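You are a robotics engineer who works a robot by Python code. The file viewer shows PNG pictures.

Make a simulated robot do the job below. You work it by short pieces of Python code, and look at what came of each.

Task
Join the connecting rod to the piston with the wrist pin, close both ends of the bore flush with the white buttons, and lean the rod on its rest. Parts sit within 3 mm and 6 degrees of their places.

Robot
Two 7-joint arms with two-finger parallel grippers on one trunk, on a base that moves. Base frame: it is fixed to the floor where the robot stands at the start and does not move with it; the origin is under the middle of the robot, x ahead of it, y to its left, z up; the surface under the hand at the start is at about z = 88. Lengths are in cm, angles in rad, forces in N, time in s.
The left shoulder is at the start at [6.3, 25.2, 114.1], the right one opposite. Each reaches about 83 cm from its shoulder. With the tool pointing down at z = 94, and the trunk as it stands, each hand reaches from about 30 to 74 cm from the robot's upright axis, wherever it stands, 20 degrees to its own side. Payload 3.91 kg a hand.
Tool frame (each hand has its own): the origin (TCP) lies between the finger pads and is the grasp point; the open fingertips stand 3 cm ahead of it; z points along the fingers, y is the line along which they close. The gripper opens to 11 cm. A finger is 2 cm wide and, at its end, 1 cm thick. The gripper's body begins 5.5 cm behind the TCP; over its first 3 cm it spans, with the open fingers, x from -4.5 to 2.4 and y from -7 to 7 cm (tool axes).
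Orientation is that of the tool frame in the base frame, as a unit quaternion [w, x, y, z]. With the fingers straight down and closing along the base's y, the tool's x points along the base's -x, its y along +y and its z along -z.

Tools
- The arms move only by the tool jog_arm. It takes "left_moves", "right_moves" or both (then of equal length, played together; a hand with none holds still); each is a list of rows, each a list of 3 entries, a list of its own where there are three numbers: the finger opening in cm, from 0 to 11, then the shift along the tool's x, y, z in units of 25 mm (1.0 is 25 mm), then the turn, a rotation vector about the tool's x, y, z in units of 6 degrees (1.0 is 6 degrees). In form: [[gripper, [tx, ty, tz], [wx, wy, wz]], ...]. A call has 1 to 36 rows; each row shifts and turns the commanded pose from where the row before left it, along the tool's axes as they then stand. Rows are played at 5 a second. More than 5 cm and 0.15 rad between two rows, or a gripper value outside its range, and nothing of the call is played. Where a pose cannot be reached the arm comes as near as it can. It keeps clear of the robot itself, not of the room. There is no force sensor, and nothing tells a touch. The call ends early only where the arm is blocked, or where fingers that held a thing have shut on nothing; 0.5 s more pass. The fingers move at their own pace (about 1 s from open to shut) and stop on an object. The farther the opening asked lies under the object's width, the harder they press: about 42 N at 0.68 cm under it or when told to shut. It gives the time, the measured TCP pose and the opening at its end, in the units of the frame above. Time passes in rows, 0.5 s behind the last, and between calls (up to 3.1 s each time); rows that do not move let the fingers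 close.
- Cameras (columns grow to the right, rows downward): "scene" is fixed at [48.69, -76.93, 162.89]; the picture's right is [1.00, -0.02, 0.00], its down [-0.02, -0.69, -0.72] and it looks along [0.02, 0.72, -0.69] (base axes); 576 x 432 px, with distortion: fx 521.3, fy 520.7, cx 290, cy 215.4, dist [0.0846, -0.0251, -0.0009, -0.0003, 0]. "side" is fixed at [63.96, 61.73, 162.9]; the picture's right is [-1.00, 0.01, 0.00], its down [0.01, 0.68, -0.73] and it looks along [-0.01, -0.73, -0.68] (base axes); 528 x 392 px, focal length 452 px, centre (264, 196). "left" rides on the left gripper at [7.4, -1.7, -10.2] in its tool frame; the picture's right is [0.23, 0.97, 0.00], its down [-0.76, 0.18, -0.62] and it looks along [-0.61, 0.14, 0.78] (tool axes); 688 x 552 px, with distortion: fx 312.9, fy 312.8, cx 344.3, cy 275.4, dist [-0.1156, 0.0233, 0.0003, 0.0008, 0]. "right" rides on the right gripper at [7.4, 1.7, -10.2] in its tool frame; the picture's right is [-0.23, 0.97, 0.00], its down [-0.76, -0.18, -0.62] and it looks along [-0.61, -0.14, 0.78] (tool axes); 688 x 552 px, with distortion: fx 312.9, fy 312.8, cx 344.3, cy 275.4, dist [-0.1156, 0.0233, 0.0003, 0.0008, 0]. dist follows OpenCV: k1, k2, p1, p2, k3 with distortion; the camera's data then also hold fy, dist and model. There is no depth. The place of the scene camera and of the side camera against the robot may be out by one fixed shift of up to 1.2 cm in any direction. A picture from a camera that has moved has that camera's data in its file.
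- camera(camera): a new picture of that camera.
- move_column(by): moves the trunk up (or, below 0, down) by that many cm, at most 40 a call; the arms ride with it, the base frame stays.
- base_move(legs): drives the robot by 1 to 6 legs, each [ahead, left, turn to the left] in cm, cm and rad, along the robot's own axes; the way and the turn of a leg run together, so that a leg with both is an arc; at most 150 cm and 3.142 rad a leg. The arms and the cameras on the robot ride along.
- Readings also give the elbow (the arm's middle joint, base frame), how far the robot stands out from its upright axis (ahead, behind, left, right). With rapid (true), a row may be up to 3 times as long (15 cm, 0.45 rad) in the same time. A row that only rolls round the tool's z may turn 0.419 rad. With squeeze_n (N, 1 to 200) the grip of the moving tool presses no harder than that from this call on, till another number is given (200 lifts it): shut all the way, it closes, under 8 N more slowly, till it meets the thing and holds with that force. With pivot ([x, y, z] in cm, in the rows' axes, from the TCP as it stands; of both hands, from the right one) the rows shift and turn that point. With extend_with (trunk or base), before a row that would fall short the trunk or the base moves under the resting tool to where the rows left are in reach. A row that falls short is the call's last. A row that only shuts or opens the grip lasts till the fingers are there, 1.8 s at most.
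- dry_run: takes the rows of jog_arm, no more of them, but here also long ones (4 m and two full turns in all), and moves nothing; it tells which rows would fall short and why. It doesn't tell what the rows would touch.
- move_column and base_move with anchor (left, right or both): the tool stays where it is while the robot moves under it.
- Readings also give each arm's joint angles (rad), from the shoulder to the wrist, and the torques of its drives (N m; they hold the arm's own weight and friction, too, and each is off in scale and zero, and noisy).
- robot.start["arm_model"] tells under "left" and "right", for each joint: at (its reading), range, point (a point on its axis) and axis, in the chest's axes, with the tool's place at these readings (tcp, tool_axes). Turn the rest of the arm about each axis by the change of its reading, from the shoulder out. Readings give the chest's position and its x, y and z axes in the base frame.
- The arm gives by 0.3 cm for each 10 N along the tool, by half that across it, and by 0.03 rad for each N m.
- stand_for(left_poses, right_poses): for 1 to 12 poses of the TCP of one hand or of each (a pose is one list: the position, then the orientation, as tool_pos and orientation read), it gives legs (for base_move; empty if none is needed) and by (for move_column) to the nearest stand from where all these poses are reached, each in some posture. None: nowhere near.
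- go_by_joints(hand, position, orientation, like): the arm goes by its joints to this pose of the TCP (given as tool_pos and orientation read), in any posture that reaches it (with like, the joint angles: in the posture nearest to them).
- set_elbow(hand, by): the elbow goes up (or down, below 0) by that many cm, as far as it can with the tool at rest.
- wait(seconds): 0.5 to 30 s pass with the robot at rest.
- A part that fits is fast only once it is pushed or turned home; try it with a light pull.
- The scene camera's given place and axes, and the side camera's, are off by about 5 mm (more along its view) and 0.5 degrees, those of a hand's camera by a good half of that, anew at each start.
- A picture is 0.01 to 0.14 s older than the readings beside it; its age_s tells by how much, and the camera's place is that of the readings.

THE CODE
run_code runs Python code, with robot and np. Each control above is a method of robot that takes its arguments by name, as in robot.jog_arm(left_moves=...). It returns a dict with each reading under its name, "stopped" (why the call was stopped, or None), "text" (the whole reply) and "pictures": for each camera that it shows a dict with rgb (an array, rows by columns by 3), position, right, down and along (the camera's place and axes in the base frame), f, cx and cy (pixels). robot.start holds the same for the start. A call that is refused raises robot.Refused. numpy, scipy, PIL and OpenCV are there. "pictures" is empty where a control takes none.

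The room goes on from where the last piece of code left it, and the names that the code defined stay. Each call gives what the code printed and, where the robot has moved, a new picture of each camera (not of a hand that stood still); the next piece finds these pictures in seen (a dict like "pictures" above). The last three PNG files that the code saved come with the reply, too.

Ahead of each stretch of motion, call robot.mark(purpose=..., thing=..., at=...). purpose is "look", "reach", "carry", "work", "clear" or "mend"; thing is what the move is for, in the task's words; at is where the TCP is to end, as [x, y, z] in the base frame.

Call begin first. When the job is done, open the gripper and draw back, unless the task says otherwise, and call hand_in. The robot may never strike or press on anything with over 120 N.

Request:
begin()

```text
The code runs in /workdir/runs/start0.
clock: 0.0
left_tool_pos: [43.19, 2.18, 118.74]
left_orientation: [0.0, -0.001, 1.0, 0.0]
left_gripper_width: 11.03
left_joint angles: [2.59, 0.265, -1.555, 1.571, -1.028, 1.723, -1.787]
left_joint torques: [14.54, 1.72, 6.55, -2.09, 0.06, -0.08, 0.06]
left_elbow: [34.1, 30.75, 131.84]
right_tool_pos: [35.92, -33.42, 112.37]
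right_orientation: [0.0, -0.001, 1.0, -0.001]
right_gripper_width: 11.0
right_joint angles: [0.312, 2.138, 0.473, 2.171, 2.19, -1.475, 0.75]
right_joint torques: [11.26, 9.91, 7.04, -5.84, 0.05, -0.01, 0.05]
right_elbow: [11.71, -52.5, 132.57]
trunk travel left (down, up): [-40.4, 11.1]
robot x, y, heading: [0.1, -0.15, -0.003]
stands out: [47.7, 28.9, 37.0, 60.6]
chest position: [4.48, -0.09, 114.95]
chest axes: [[0.8955, 0.0, -0.445], [0.0, 1.0, 0.0], [0.445, 0.0, 0.8955]]
at 0 s; pictures: scene, right, left, side
```

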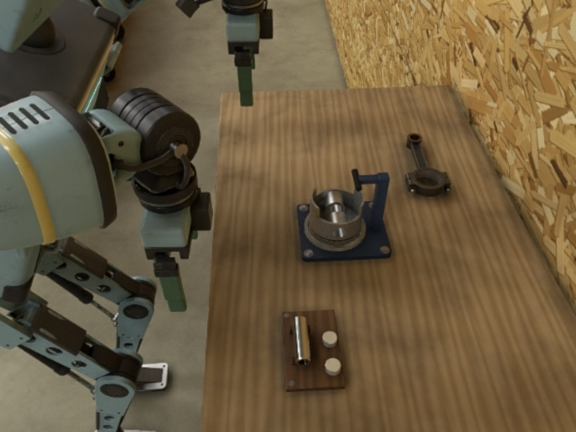

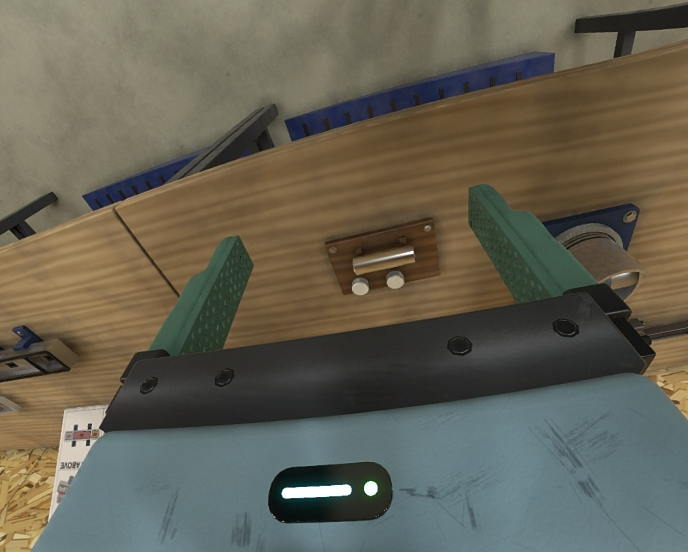

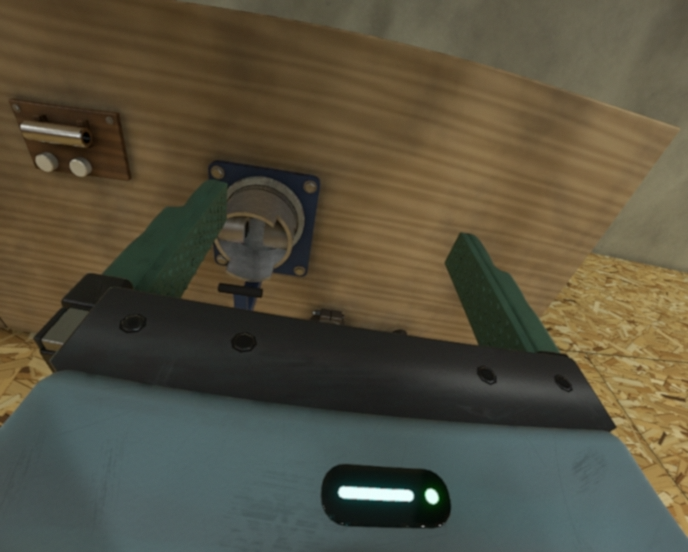

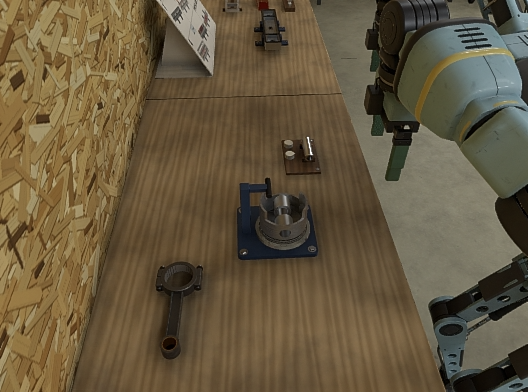

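```python
import cv2, os
from PIL import Image
print(robot.start.keys())
P=robot.start['pictures']
for k,v in P.items():
    print(k,{a:(b if a!='rgb' else b.shape) for a,b in v.items()})
def crop(p,box,s,name):
    im=Image.fromarray(p['rgb']).crop(box)
    im=im.resize((im.width*s,im.height*s),Image.BICUBIC); im.save(name)
crop(P['scene'],(280,120,470,280),6,'a.png')
crop(P['side'],(140,120,340,370),5,'b.png')
crop(P['left'],(180,140,350,330),6,'c.png')
print(robot.start['arm_model'])
print(os.listdir('.'))
```

```text
dict_keys(['stopped', 'text', 'clock', 'left_tool_pos', 'left_orientation', 'left_gripper_width', 'left_joint angles', 'left_joint torques', 'left_elbow', 'right_tool_pos', 'right_orientation', 'right_gripper_width', 'right_joint angles', 'right_joint torques', 'right_elbow', 'trunk travel left (down, up)', 'robot x, y, heading', 'stands out', 'chest position', 'chest axes', 'pictures', 'arm_model'])
scene {'position': array([ 48.69, -76.93, 162.89]), 'right': array([ 0.9997, -0.023 ,  0.    ]), 'down': array([-0.0159, -0.69  , -0.7236]), 'along': array([ 0.0166,  0.7235, -0.6902]), 'f': 521.3, 'cx': 290.0, 'cy': 215.4, 'fy': 520.7, 'dist': array([ 0.0846, -0.0251, -0.0009, -0.0003,  0.    ]), 'model': 'radial', 'age_s': 0.05, 'rgb': (432, 576, 3)}
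right {'position': array([ 28.53, -31.57, 122.54]), 'right': array([ 2.278e-01,  9.737e-01, -9.000e-04]), 'down': array([ 0.7614, -0.1776,  0.6234]), 'along': array([ 0.6069, -0.1428, -0.7819]), 'f': 312.9, 'cx': 344.3, 'cy': 275.4, 'fy': 312.8, 'dist': array([-0.1156,  0.0233,  0.0003,  0.0008,  0.    ]), 'model': 'radial', 'age_s': 0.055, 'rgb': (552, 688, 3)}
left {'position': array([ 35.82,   0.28, 128.94]), 'right': array([-0.2298,  0.9732, -0.0014]), 'down': array([0.7607, 0.1805, 0.6236]), 'along': array([ 0.6072,  0.1422, -0.7818]), 'f': 312.9, 'cx': 344.3, 'cy': 275.4, 'fy': 312.8, 'dist': array([-0.1156,  0.0233,  0.0003,  0.0008,  0.    ]), 'model': 'radial', 'age_s': 0.052, 'rgb': (552, 688, 3)}
side {'position': array([ 63.96,  61.73, 162.9 ]), 'right': array([-0.9999,  0.0136,  0.    ]), 'down': array([ 0.0093,  0.6837, -0.7297]), 'along': array([-0.0099, -0.7296, -0.6838]), 'f': 451.7, 'cx': 264.0, 'cy': 196.0, 'age_s': 0.049, 'rgb': (392, 528, 3)}
{'left': {'at': [2.59042, 0.26459, -1.55474, 1.57062, -1.02748, 1.72281, -1.78704], 'range': [[-1.15192, 2.96706], [-0.40143, 2.56563], [-2.56563, 2.56563], [0.03491, 2.51327], [-2.86234, 2.86234], [-2.00713, 2.00713], [-3.00197, 3.00197]], 'point': [[2.0, 18.2, 0.0], [2.0, 25.2, 0.0], [7.05, 27.81, 8.21], [19.19, 31.01, 28.06], [21.92, 22.31, 32.8], [24.5, 2.15, 37.63], [26.95, 2.15, 32.71]], 'axis': [[0.0, -1.0, 0.0], [-0.8519, 0.0, 0.5236], [-0.5054, -0.2615, -0.8223], [0.854, -0.0154, -0.52], [-0.1234, 0.965, -0.2313], [0.8741, 0.2161, 0.435], [-0.4457, 0.0007, 0.8952]], 'slides': [False, False, False, False, False, False, False], 'tcp': [32.97, 2.14, 20.62], 'tool_axes': [[-0.8952, -0.0015, -0.4457], [-0.0011, 1.0, -0.0013], [0.4457, -0.0007, -0.8952]]}, 'right': {'at': [0.31276, 2.13803, 0.47368, 2.17154,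 2.19091, -1.47533, 0.75067], 'range': [[-1.15192, 2.96706], [-0.40143, 2.56563], [-2.56563, 2.56563], [0.03491, 2.51327], [-2.86234, 2.86234], [-2.00713, 2.00713], [-3.00197, 3.00197]], 'point': [[2.0, -18.2, 0.0], [2.0, -25.2, 0.0], [0.35, -33.62, 5.1], [-1.32, -52.53, 18.93], [6.33, -47.53, 23.63], [20.84, -33.35, 28.62], [23.29, -33.35, 23.7]], 'axis': [[0.0, -1.0, 0.0], [-0.9515, 0.0, -0.3077], [-0.1653, -0.8434, 0.5112], [-0.665, 0.4781, 0.5737], [0.6942, 0.6789, 0.239], [0.6105, -0.7313, 0.3042], [0.4457, -0.0003, -0.8952]], 'slides': [False, False, False, False, False, False, False], 'tcp': [29.3, -33.36, 11.61], 'tool_axes': [[-0.8952, 0.0001, -0.4457], [0.0002, 1.0, -0.0002], [0.4457, -0.0003, -0.8952]]}}
['now.json', '.link', '.new', 'a.png', '.mark', 'c.png', '.shown', 'printed.txt', 'pics', 'b.png']
at 0 s; pictures: a.png, b.png, c.png
```

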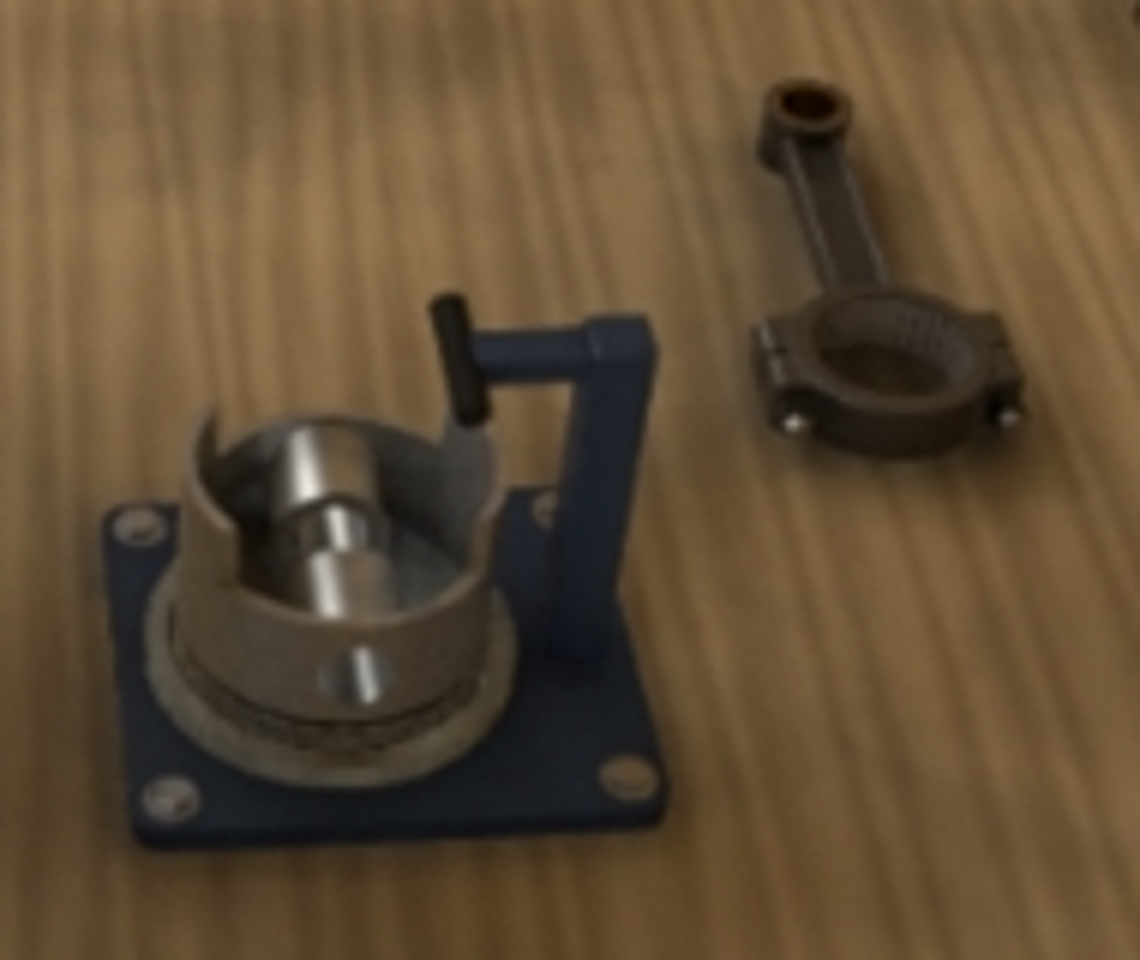

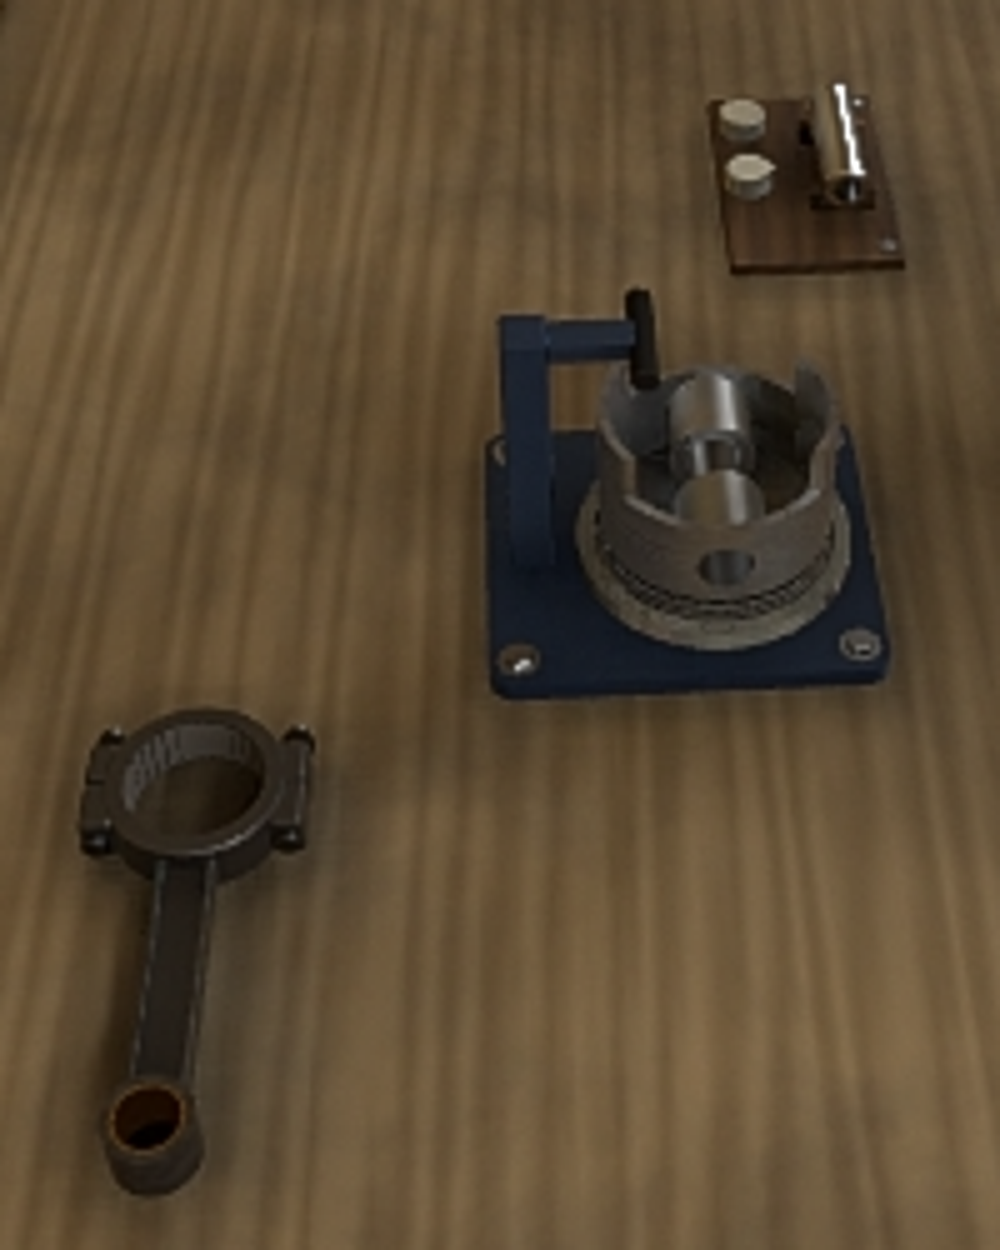

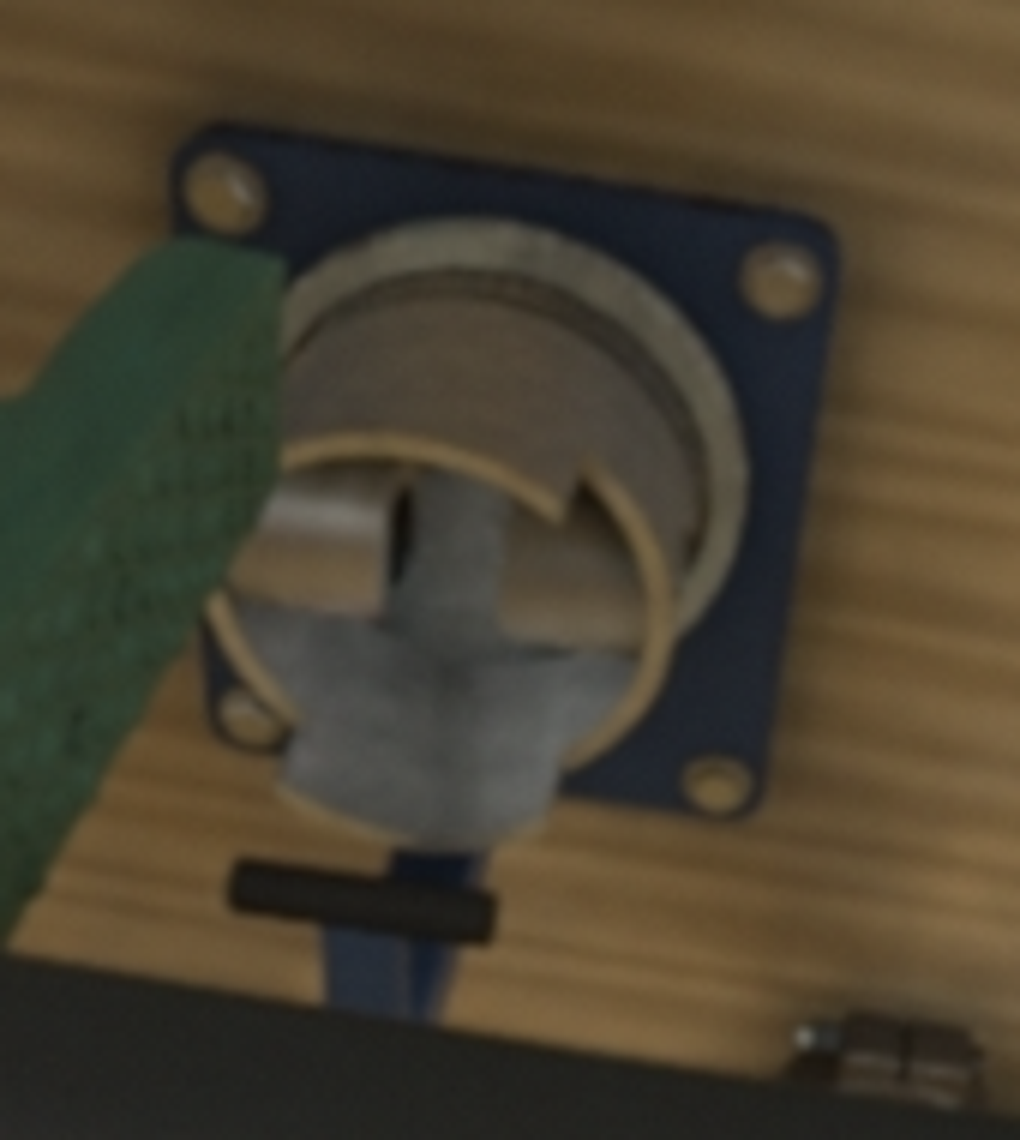

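```python
import time
def shot(cam,n=6):
    ims=[]
    for i in range(n):
        r=robot.camera(camera=cam); p=r['pictures'][cam]; ims.append(p['rgb'].astype(float))
    p=dict(p); p['raw']=ims; p['rgb']=np.clip(np.mean(ims,0)+.5,0,255).astype(np.uint8); p['r']={k:v for k,v in r.items() if k!='pictures'}
    return p
t=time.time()
S0={c:shot(c,4) for c in ['scene','side','left','right']}
print(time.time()-t, S0['right']['r']['clock'], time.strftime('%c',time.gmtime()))
for c in S0: print(c,np.std(S0[c]['raw'][0]-S0[c]['raw'][1]),S0[c]['position'])
def crop(p,box,s,name,g=0.7):
    a=(255*(p['rgb']/255.)**g).astype(np.uint8)
    im=Image.fromarray(a).crop(box)
    im=im.resize((im.width*s,im.height*s),Image.BICUBIC); im.save(name)
crop(S0['scene'],(270,300,360,400),10,'a.png')
crop(S0['right'],(315,205,455,305),8,'b.png')
crop(S0['left'],(0,85,140,195),8,'c.png')
```

```text
Traceback (most recent call last):
  File "code2", line 11, in <module>
    print(time.time()-t, S0['right']['r']['clock'], time.strftime('%c',time.gmtime()))
                         ~~~~~~~~~~~~~~~~^^^^^^^^^
KeyError: 'clock'
at 0 s; pictures: none, as the robot has not moved
```

```python
print(S0['right']['r'])
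for c in S0: print(c,np.std(S0[c]['raw'][0]-S0[c]['raw'][1]),S0[c]['position'])
def crop(p,box,s,name,g=0.7):
    a=(255*(p['rgb']/255.)**g).astype(np.uint8)
    im=Image.fromarray(a).crop(box)
    im=im.resize((im.width*s,im.height*s),Image.BICUBIC); im.save(name)
crop(S0['scene'],(270,300,360,400),10,'a.png')
crop(S0['right'],(315,205,455,305),8,'b.png')
crop(S0['left'],(0,85,140,195),8,'c.png')
```

```text
{'stopped': None, 'text': 'taken', 'taken': ''}
scene 1.0999561941778402 [ 48.69 -76.93 162.89]
side 1.083780476384689 [ 63.96  61.73 162.9 ]
left 1.6554300533284543 [ 35.82   0.28 128.94]
right 1.7076326425842259 [ 28.53 -31.57 122.54]
at 0 s; pictures: a.png, b.png, c.png
```

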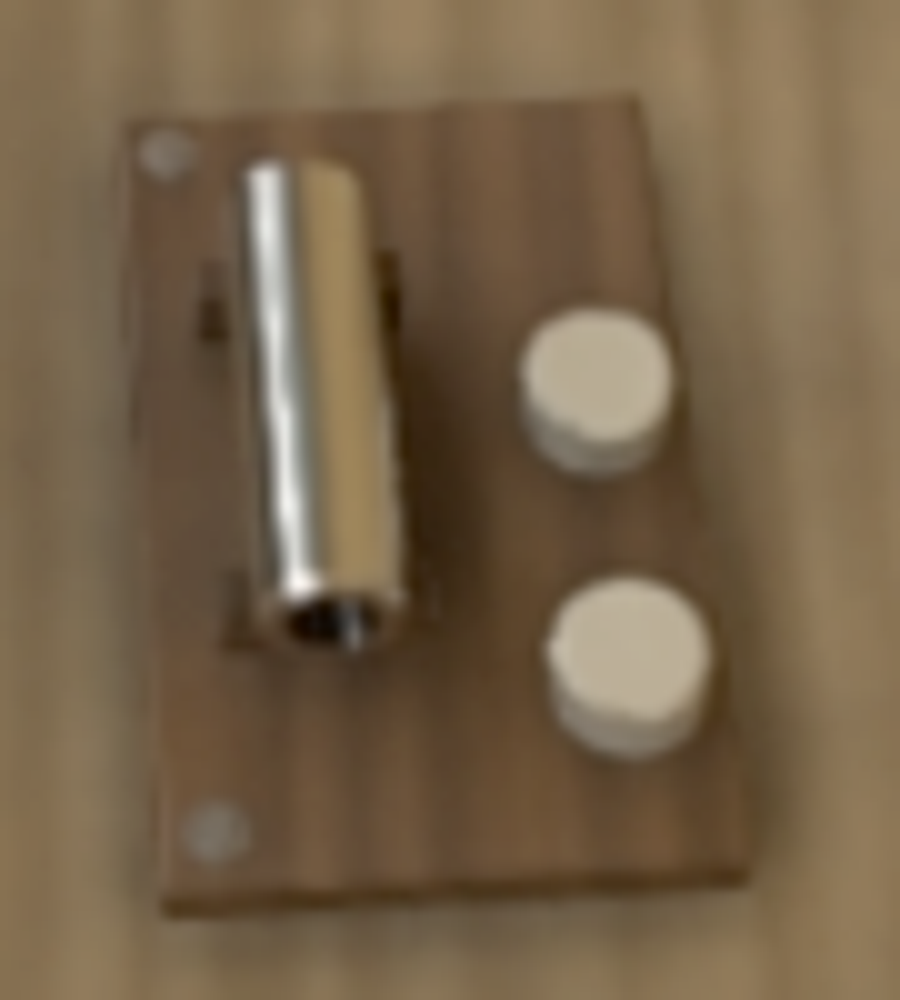

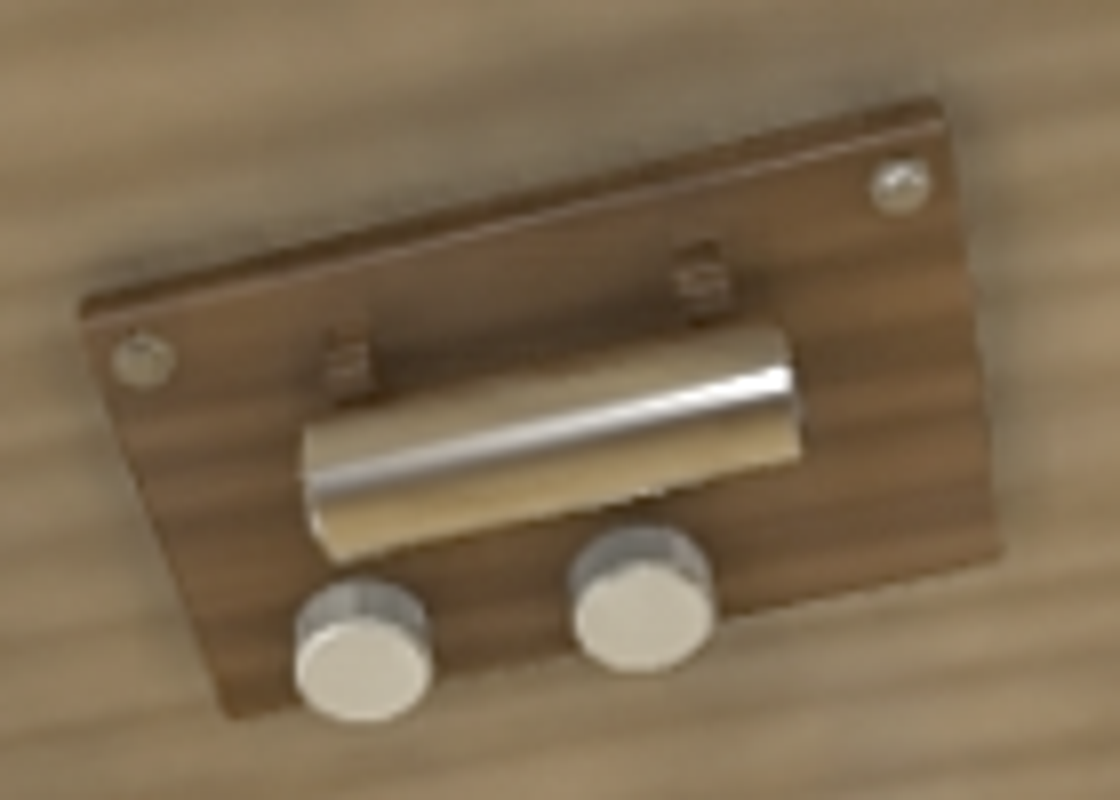

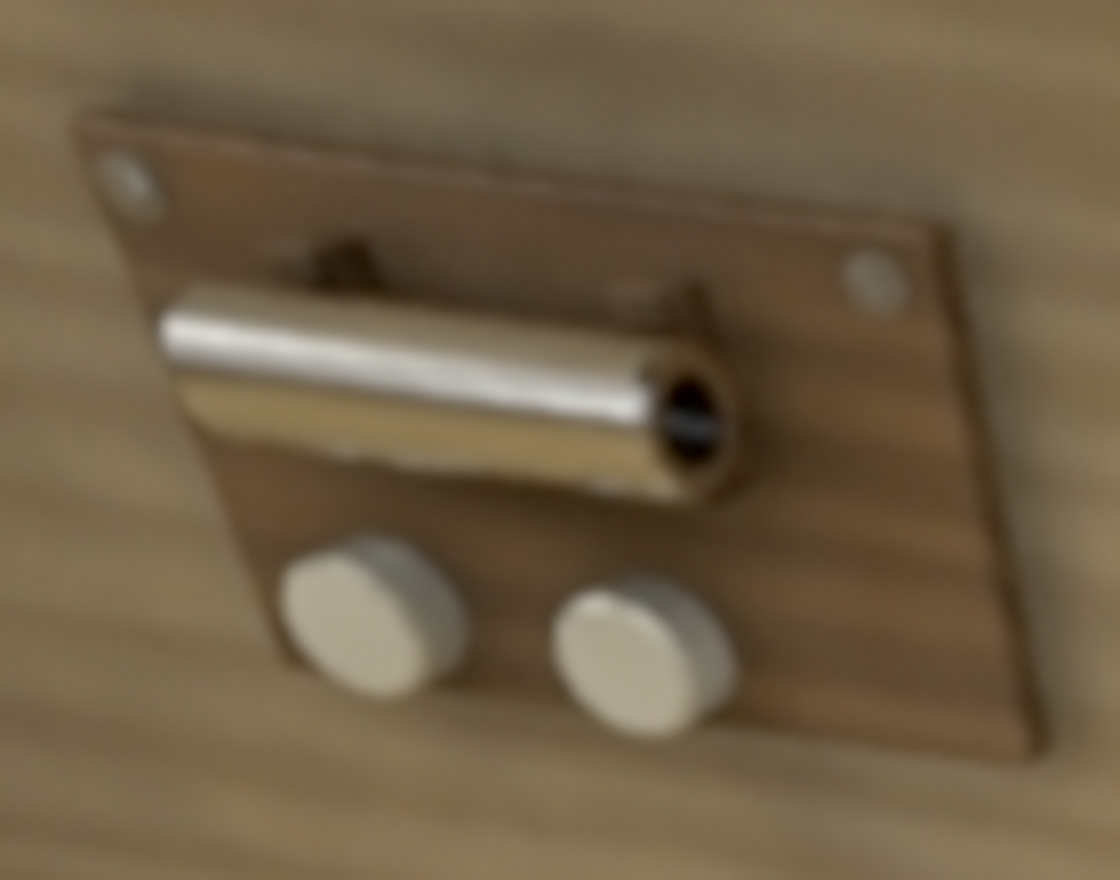

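```python
from scipy.spatial.transform import Rotation as Rot, Slerp
from scipy.optimize import least_squares
np.set_printoptions(precision=3,suppress=True,linewidth=150)
def Kd(p):
    K=np.array([[p['f'],0,p['cx']],[0,p.get('fy',p['f']),p['cy']],[0,0,1.]]); return K,np.array(p.get('dist',np.zeros(5)),float)
def Rc(p):
    R=np.array([p['right'],p['down'],p['along']],float).T
    u,s,vt=np.linalg.svd(R); return u@vt
def proj(p,X):
    X=np.atleast_2d(X).astype(float); K,d=Kd(p)
    c=(X-p['position'])@Rc(p)
    x=c[:,0]/c[:,2]; y=c[:,1]/c[:,2]; r2=x*x+y*y
    rad=1+d[0]*r2+d[1]*r2**2+d[4]*r2**3
    xd=x*rad+2*d[2]*x*y+d[3]*(r2+2*x*x); yd=y*rad+d[2]*(r2+2*y*y)+2*d[3]*x*y
    return np.c_[K[0,0]*xd+K[0,2],K[1,1]*yd+K[1,2]]
def ray(p,uv):
    K,d=Kd(p)
    n=cv2.undistortPointsIter(np.array(uv,float).reshape(1,1,2),K,d,None,None,(3,50,1e-9)).ravel()
    v=Rc(p)@np.array([n[0],n[1],1]); return v/np.linalg.norm(v)
def onz(p,uv,z):
    v=ray(p,uv); return p['position']+v*(z-p['position'][2])/v[2]
def tri(obs):
    A=np.zeros((3,3));b=np.zeros(3)
    for p,uv in obs:
        v=ray(p,uv);M=np.eye(3)-np.outer(v,v);A+=M;b+=M@p['position']
    X=np.linalg.solve(A,b)
    return X,[ (proj(p,X)[0]-uv).round(1) for p,uv in obs]
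def px(box,s,x,y): return np.array([box[0]+x/s,box[1]+y/s])   # pixel-edge convention
crop(S0['side'],(270,125,330,185),16,'a.png')
crop(S0['side'],(225,165,330,270),10,'b.png')
crop(S0['scene'],(290,160,400,270),10,'c.png')
```

```text
at 0 s; pictures: a.png, b.png, c.png
```

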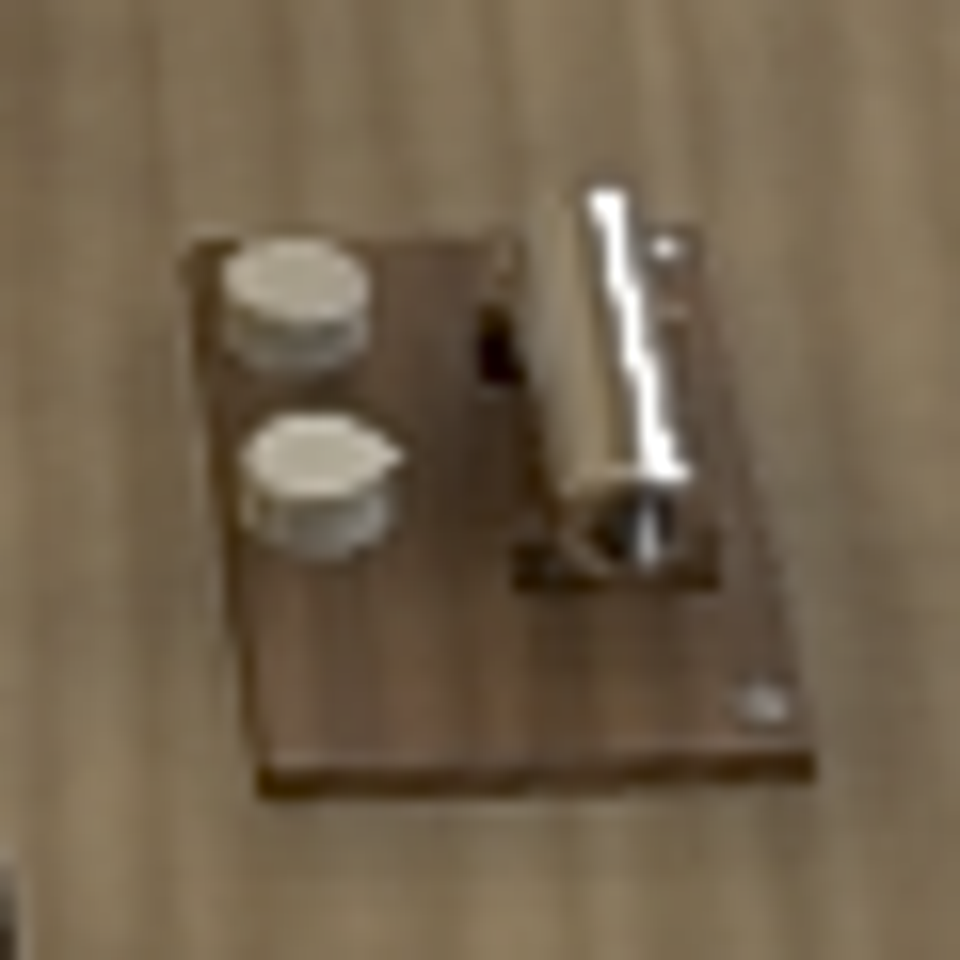

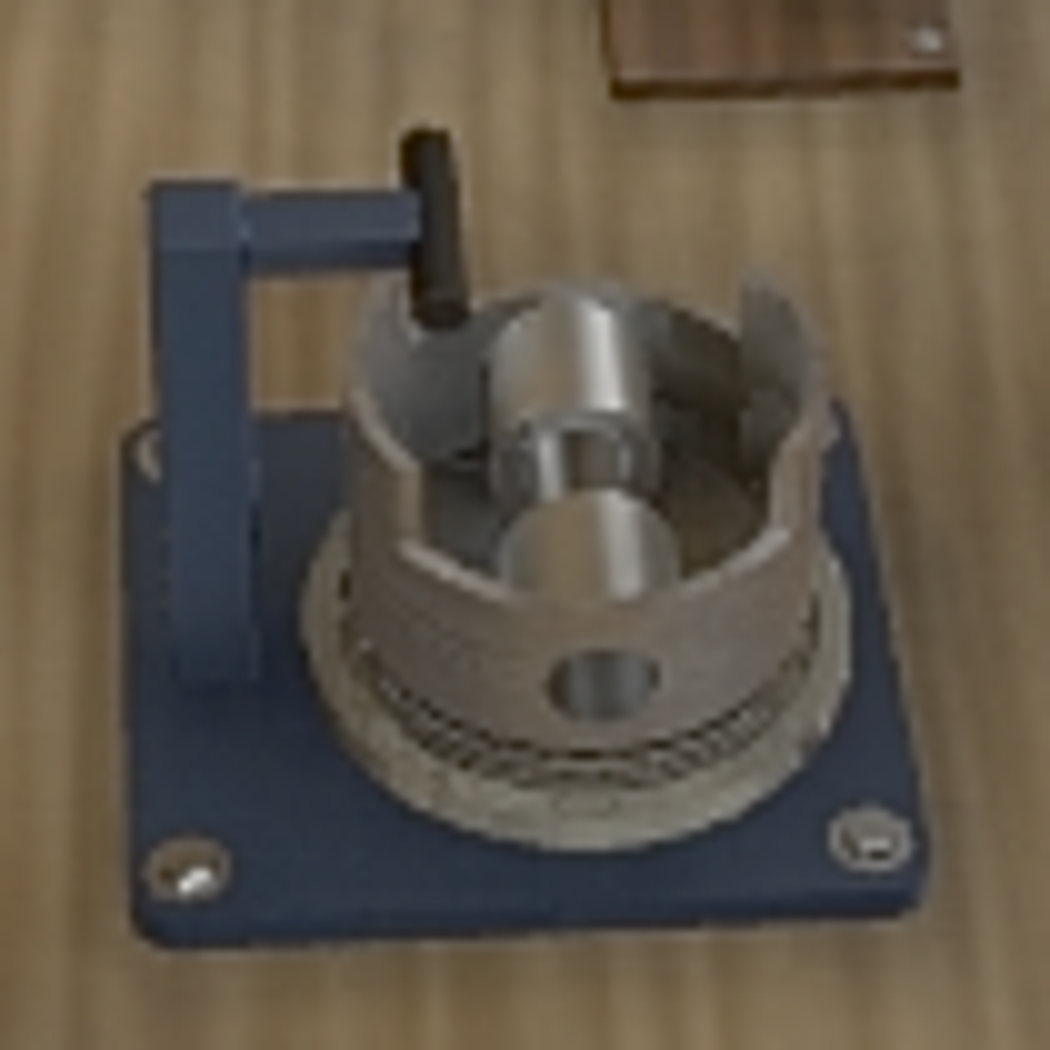

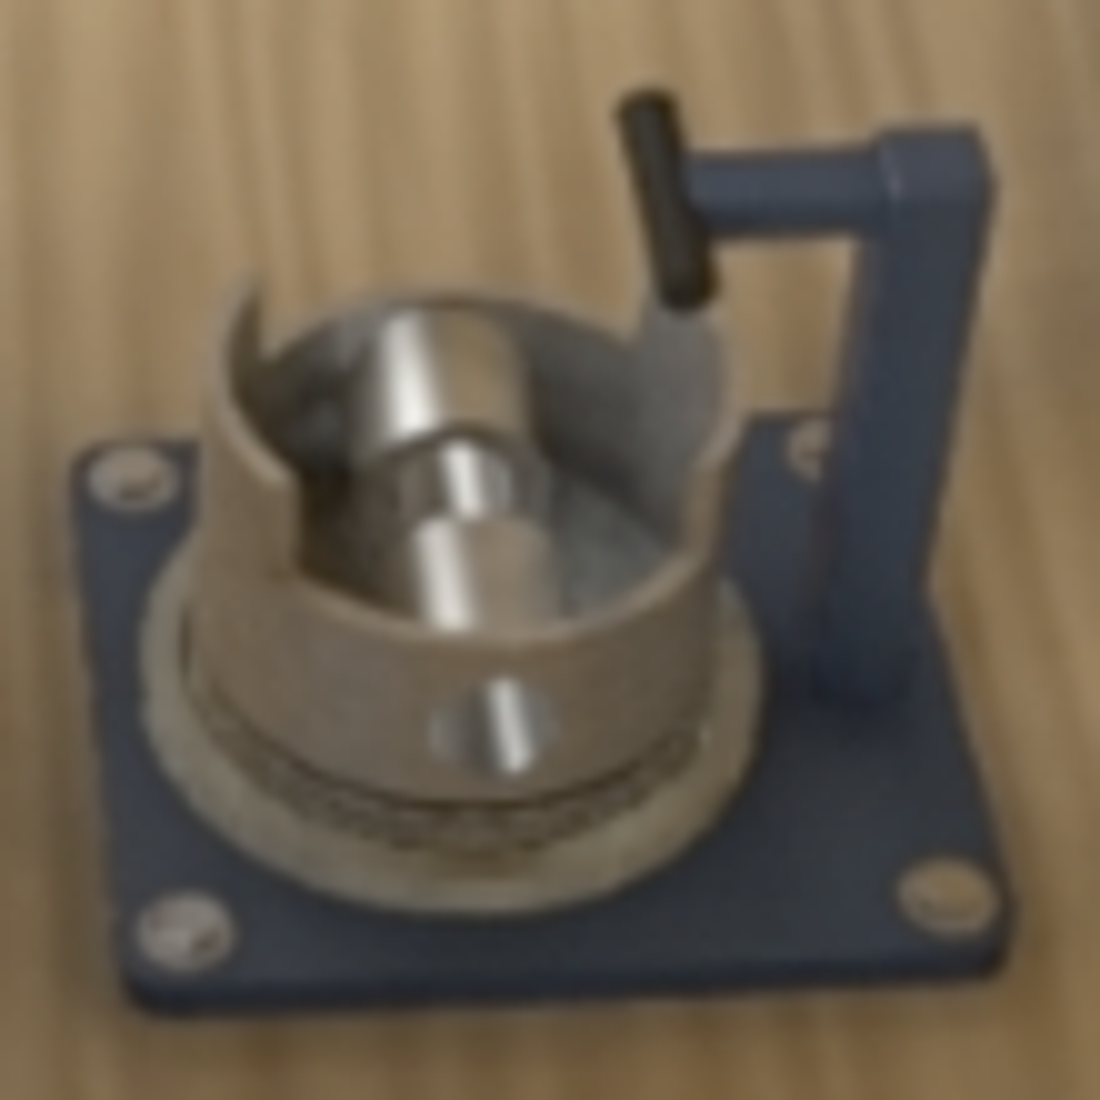

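```python
crop(S0['side'],(145,255,215,365),10,'a.png')
crop(S0['scene'],(395,125,465,205),12,'b.png')
crop(S0['right'],(530,190,688,350),7,'c.png')
```

```text
at 0 s; pictures: a.png, b.png, c.png
```

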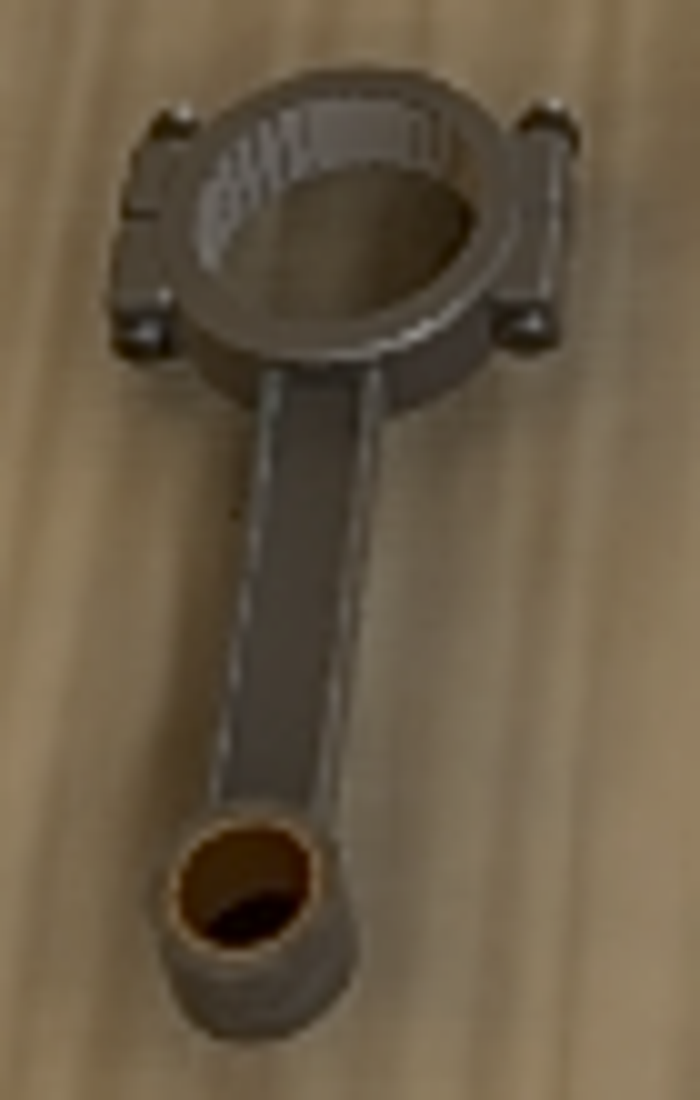

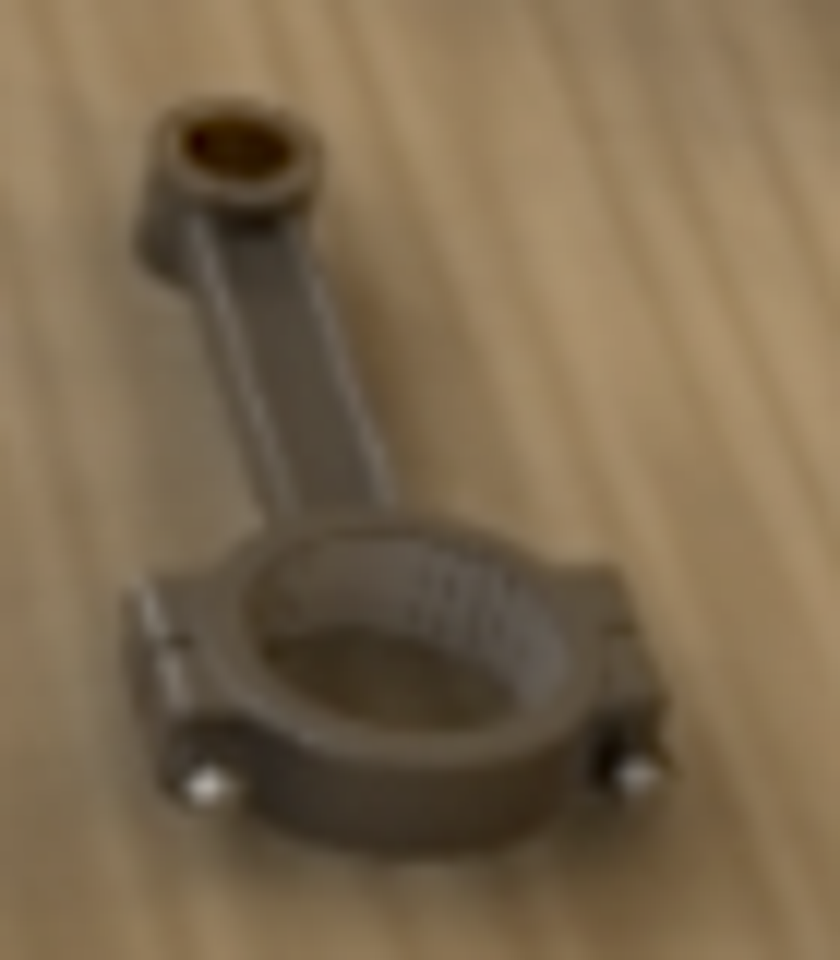

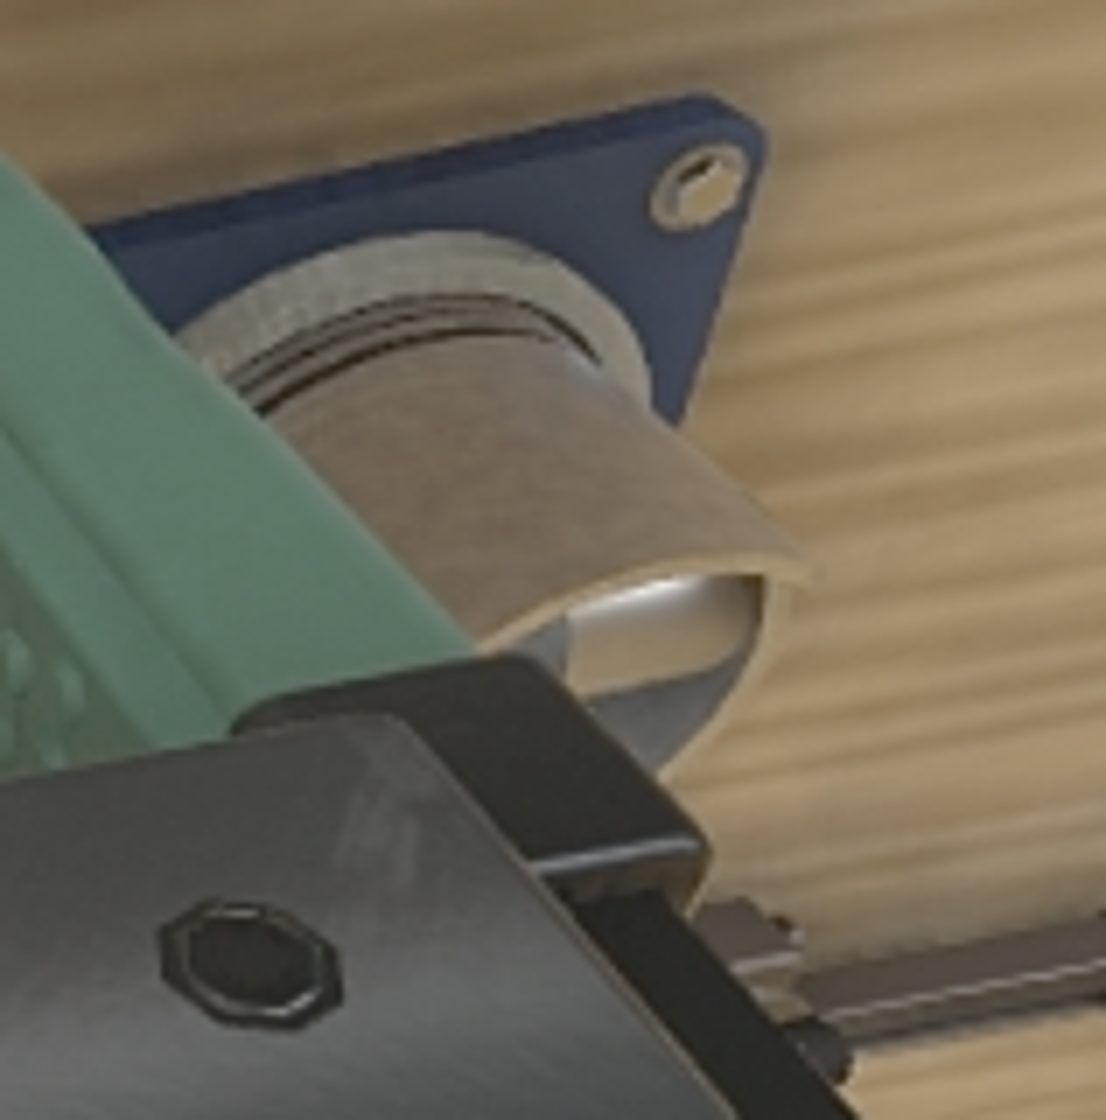

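```python
def px(box,s,x,y): return np.array([box[0]+x/s-.5,box[1]+y/s-.5])
IM={'scene0':('scene',S0['scene']),'side0':('side',S0['side']),'left0':('left',S0['left']),'right0':('right',S0['right'])}
OBS=[]
def add(im,box,s,w=1,**k):
    for n,(x,y) in k.items(): OBS.append((im,n,px(box,s,x,y),w))
add('scene0',(290,160),10,A=(186,934),B=(131,479),D=(945,897),E=(688,288),F=(645,108))
add('side0',(225,165),10,B=(871,841),C=(188,871),F=(441,309),E=(427,145))
add('left0',(180,140),6,A=(226,193),B=(782,282),C=(717,784),D=(252,717),E=(232,884),F=(494,920))
add('right0',(530,190),7,B=(699,188))
add('scene0',(270,300),10,G=(216,833),H=(167,154),T1=(165,897),T2=(125,120),T3=(636,95),T4=(750,868),U1=(630,647),U2=(597,375))
add('right0',(315,205),8,G=(143,359),H=(900,186),T1=(80,322),T2=(945,122),T3=(1000,556),T4=(228,720),U1=(363,669),U2=(643,616))
add('left0',(0,85),8,G=(131,186),H=(874,282),T1=(76,125),T2=(932,232),T3=(1030,760),T4=(282,662),U1=(353,626),U2=(623,665))
add('side0',(270,125),16,H=(762,704),T3=(260,765),T2=(815,750),T4=(190,243),U1=(297,280),U2=(318,455))
add('scene0',(395,125),12,RS=(237,147),RB=(405,632))
add('side0',(145,255),10,RS=(246,885),RB=(338,210))
CAMS=['scene','side','left','right']
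CE={c:np.zeros(6) for c in CAMS}
def fix(cam,p,e=None):
    e=CE[cam] if e is None else e
    R=Rc(p); q=dict(p); q['position']=p['position']+R@e[:3]
    R2=R@Rot.from_rotvec(e[3:]).as_matrix(); q['right'],q['down'],q['along']=R2.T
    return q
def bundle(verbose=True):
    names=sorted({o[1] for o in OBS}); names=[n for n in names if sum(o[1]==n for o in OBS)>1]
    X0=np.array([tri([(fix(*IM[o[0]]),o[2]) for o in OBS if o[1]==n])[0] for n in names])
    ob=[o for o in OBS if o[1] in names]
    def res(v):
        X=v[24:].reshape(-1,3); r=[]
        cs={k:fix(c,p,v[6*CAMS.index(c):6*CAMS.index(c)+6]) for k,(c,p) in IM.items()}
        for im,n,uv,w in ob: r+=list((proj(cs[im],X[names.index(n)])[0]-uv)/0.4*w)
        for i,c in enumerate(CAMS):
            r+=list(v[6*i:6*i+3]/(0.7 if i<2 else 0.2))+list(v[6*i+3:6*i+6]/(0.007 if i<2 else 0.004))
        return np.array(r)
    s=least_squares(res,np.r_[np.concatenate([CE[c] for c in CAMS]),X0.ravel()],loss='soft_l1',x_scale='jac')
    for i,c in enumerate(CAMS): CE[c]=s.x[6*i:6*i+6]; print(c,CE[c][:3],np.degrees(CE[c][3:]))
    L=dict(zip(names,s.x[24:].reshape(-1,3)))
    r=res(s.x)[:2*len(ob)].reshape(-1,2)*.4
    print('rms',r.std(),[(o[0],o[1],e.round(1)) for o,e in zip(ob,r) if np.abs(e).max()>.9])
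    if verbose:
        for n in names: print(n,L[n])
    return L
L=bundle()
for a,b in ['AB','DC','EF','GH','AD','BC']:
    d=L[b]-L[a]; print(a,b,np.linalg.norm(d),np.degrees(np.arctan2(d[1],d[0])))
d=L['RS']-L['RB'];print(np.linalg.norm(d),np.degrees(np.arctan2(d[1],d[0])))
```

```text
scene [0.024 1.207 0.237] [-0.336 -0.034 -0.3  ]
side [0.319 0.019 0.642] [-0.158 -0.118 -0.001]
left [0.141 0.121 0.092] [-0.049  0.153  0.247]
right [-0.133  0.004 -0.109] [-0.01  -0.204 -0.128]
rms 0.16314233679777845 []
A [ 53.552 -12.49   89.22 ]
B [53.    -0.125 89.312]
C [67.343  0.491 89.277]
D [ 67.817 -11.874  89.364]
E [ 62.219  -8.501 101.572]
F [ 62.011  -3.387 101.546]
G [ 49.853 -38.462  89.233]
H [ 49.279 -26.344  89.277]
RB [79.851  7.457 90.585]
RS [79.588 21.856 90.741]
T1 [ 49.143 -39.302  88.906]
T2 [ 48.506 -25.498  88.959]
T3 [ 57.185 -25.13   89.055]
T4 [ 57.812 -39.002  89.047]
U1 [ 56.161 -36.158  90.331]
U2 [ 56.033 -31.365  90.326]
A B 12.377598941608058 92.55841019330728
D C 12.374823245326924 92.19492589647274
E F 5.117891417237373 92.32411058323245
G H 12.131502604061797 92.71279045320259
A D 14.27924393524916 2.4714336101937393
B C 14.35706376087845 2.4599529786096723
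14.40231852156561 91.04707705304367
at 0 s; pictures: none, as the robot has not moved
```

```python
C0={c:fix(c,S0[c]) for c in CAMS}
def onplane(p,uv,P0,n):
    v=ray(p,uv); return p['position']+v*np.dot(P0-p['position'],n)/np.dot(v,n)
yaw=np.radians(2.4); ex=np.array([np.cos(yaw),np.sin(yaw),0]); ey=np.array([-np.sin(yaw),np.cos(yaw),0]); ez=np.array([0,0,1.])
sc=lambda x,y:(C0['scene'],px((290,160),10,x,y)); sd=lambda x,y:(C0['side'],px((225,165),10,x,y)); lf=lambda x,y:(C0['left'],px((180,140),6,x,y)); rt=lambda x,y:(C0['right'],px((530,190),7,x,y))
print('skirt corner -x +y',tri([sc(250,272),sd(785,465),lf(560,515),rt(812,578)]))
print('skirt corner -x -y',tri([sc(285,472),sd(752,268)]))
print('skirt corner +x -y',tri([sc(708,460),lf(283,785)]))
print('low corner -x +y',tri([sd(778,535),lf(590,470)]))
mid=(L['A']+L['B']+L['C']+L['D'])/4; print(mid)
for R in [4.1,4.3,4.5]:
    print(R,onplane(*sc(494,727),mid-R*ey,ey),onplane(*sd(604,685),mid+R*ey,ey))
print('width',onplane(*sc(188,620),mid,ey),onplane(*sc(722,560),mid,ey),onplane(*sd(345,560),mid,ey),onplane(*sd(822,540),mid,ey))
print('bore',[onplane(*sc(x,y),mid-4.2*ey,ey) for x,y in [(430,729),(558,725),(494,678),(494,775)]])
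print('bore',[onplane(*sd(x,y),mid+4.2*ey,ey) for x,y in [(547,686),(661,683),(604,648),(604,722)]])
print('boss gap',[onz(*lf(x,y),94.5) for x,y in [(385,560),(500,580)]])
# pin
print('pin +y',tri([(C0['left'],px((0,85),8,690,420)),(C0['side'],px((270,125),16,630,525))]))
print('pin',[onz(C0['right'],px((315,205),8,x,y),90.9) for x,y in [(303,428),(335,562),(783,322),(802,455)]])
print('pin -y',onz(C0['scene'],px((270,300),10,333,620),90.9))
print('button',[onz(C0['right'],px((315,205),8,x,y),90.3) for x,y in [(572,620),(714,610),(640,560),(645,672)]])
print('rod',[onz(C0['side'],px((145,255),10,x,y),90.65) for x,y in [(160,885),(335,885),(177,885),(316,885),(160,215),(518,205),(197,215),(480,205),(120,213),(560,205)]])
print('shank',[onz(C0['side'],px((145,255),10,x,y),90.2) for x,y in [(262,400),(378,400),(212,790),(322,790)]])
```

```text
skirt corner -x +y (array([55.018, -3.292, 97.477]), [array([0.4, 0.4]), array([ 0.1, -0.6]), array([ 1. , -0.2]), array([ 0.4, -0.2])])
skirt corner -x -y (array([55.299, -8.861, 97.617]), [array([0.1, 0. ]), array([0.1, 0. ])])
skirt corner +x -y (array([62.923, -8.656, 97.594]), [array([-0.1,  0.1]), array([0. , 0.2])])
low corner -x +y (array([55.097, -3.134, 95.461]), [array([-0.1, -0.1]), array([ 0.2, -0.2])])
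[60.428 -5.999 89.293]
4.1 [ 59.304 -10.15   92.271] [58.608 -1.972 92.177]
4.3 [ 59.273 -10.352  92.479] [58.624 -1.771 92.4  ]
4.5 [ 59.241 -10.553  92.687] [58.64  -1.57  92.624]
width [53.809 -6.277 91.329] [64.042 -5.848 92.367] [64.    -5.85  91.958] [53.694 -6.282 91.985]
bore [array([ 58.095, -10.301,  92.392]), array([ 60.483, -10.201,  92.358]), array([ 59.199, -10.255,  93.674]), array([ 59.377, -10.247,  91.078])]
bore [array([59.807, -1.822, 92.331]), array([57.425, -1.922, 92.278]), array([58.651, -1.87 , 93.429]), array([58.581, -1.873, 91.129])]
boss gap [array([58.797, -7.372, 94.5  ]), array([58.761, -4.889, 94.5  ])]
pin +y (array([ 51.281, -28.556,  91.1  ]), [array([-0.,  0.]), array([0., 0.])])
pin [array([ 50.571, -36.011,  90.9  ]), array([ 53.285, -36.072,  90.9  ]), array([ 50.269, -28.522,  90.9  ]), array([ 52.828, -28.473,  90.9  ])]
pin -y [ 51.662 -35.957  90.9  ]
button [array([ 55.869, -32.524,  90.3  ]), array([ 56.191, -30.16 ,  90.3  ]), array([ 54.843, -31.237,  90.3  ]), array([ 57.302, -31.472,  90.3  ])]
rod [array([81.097, 21.785, 90.65 ]), array([78.08 , 21.824, 90.65 ]), array([80.804, 21.789, 90.65 ]), array([78.408, 21.82 , 90.65 ]), array([83.29 ,  7.583, 90.65 ]), array([76.325,  7.434, 90.65 ]), array([82.568,  7.592, 90.65 ]), array([77.068,  7.424, 90.65 ]), array([84.079,  7.524, 90.65 ]), array([75.503,  7.445, 90.65 ])]
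shank [array([80.814, 11.583, 90.2  ]), array([78.616, 11.611, 90.2  ]), array([80.57, 19.73, 90.2 ]), array([78.63 , 19.755, 90.2  ])]
at 0 s; pictures: none, as the robot has not moved
```

```python
crop(S0['scene'],(0,0,300,432),3,'a.png')
crop(S0['side'],(340,0,528,392),3,'b.png')
crop(S0['scene'],(90,70,230,320),5,'c.png')
print('table edge',onz(C0['scene'],(221,93),88.3),onz(C0['scene'],(203,425),88.3),'wall',onz(C0['scene'],(455,88),88.3),onz(C0['scene'],(575,315),88.3))
p=C0['scene']
for uv in [(178,311),(160,258),(143,258),(190,255),(211,228),(211,193),(135,200),(200,185),(110,105),(200,125),(140,88)]:
    print(uv,onplane(p,uv,np.array([0,-33.4,0]),np.array([0,1,0])),onplane(p,uv,np.array([0,-39.5,0]),np.array([0,1,0])))
print([m for m in dir(robot) if not m.startswith('_')])
```

```text
table edge [32.922 45.829 88.3  ] [ 37.239 -44.08   88.3  ] wall [95.557 47.128 88.3  ] [ 97.414 -26.078  88.3  ]
(178, 311) [ 33.928 -33.4   100.647] [ 35.967 -39.5   109.096]
(160, 258) [ 33.286 -33.4   111.952] [ 35.413 -39.5   118.84 ]
(143, 258) [ 31.183 -33.4   111.999] [ 33.601 -39.5   118.881]
(190, 255) [ 37.099 -33.4   112.438] [ 38.7   -39.5   119.259]
(211, 228) [ 40.21  -33.4   117.234] [ 41.382 -39.5   123.393]
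(211, 193) [ 40.78  -33.4   122.833] [ 41.873 -39.5   128.219]
(135, 200) [ 32.169 -33.4   121.87 ] [ 34.451 -39.5   127.389]
(200, 185) [ 39.692 -33.4   124.028] [ 40.935 -39.5   129.249]
(110, 105) [ 32.342 -33.4   134.196] [ 34.599 -39.5   138.014]
(200, 125) [ 40.628 -33.4   131.916] [ 41.742 -39.5   136.048]
(140, 88) [ 35.543 -33.4   136.035] [ 37.359 -39.5   139.599]
['Refused', 'start']
at 0 s; pictures: a.png, b.png, c.png
```

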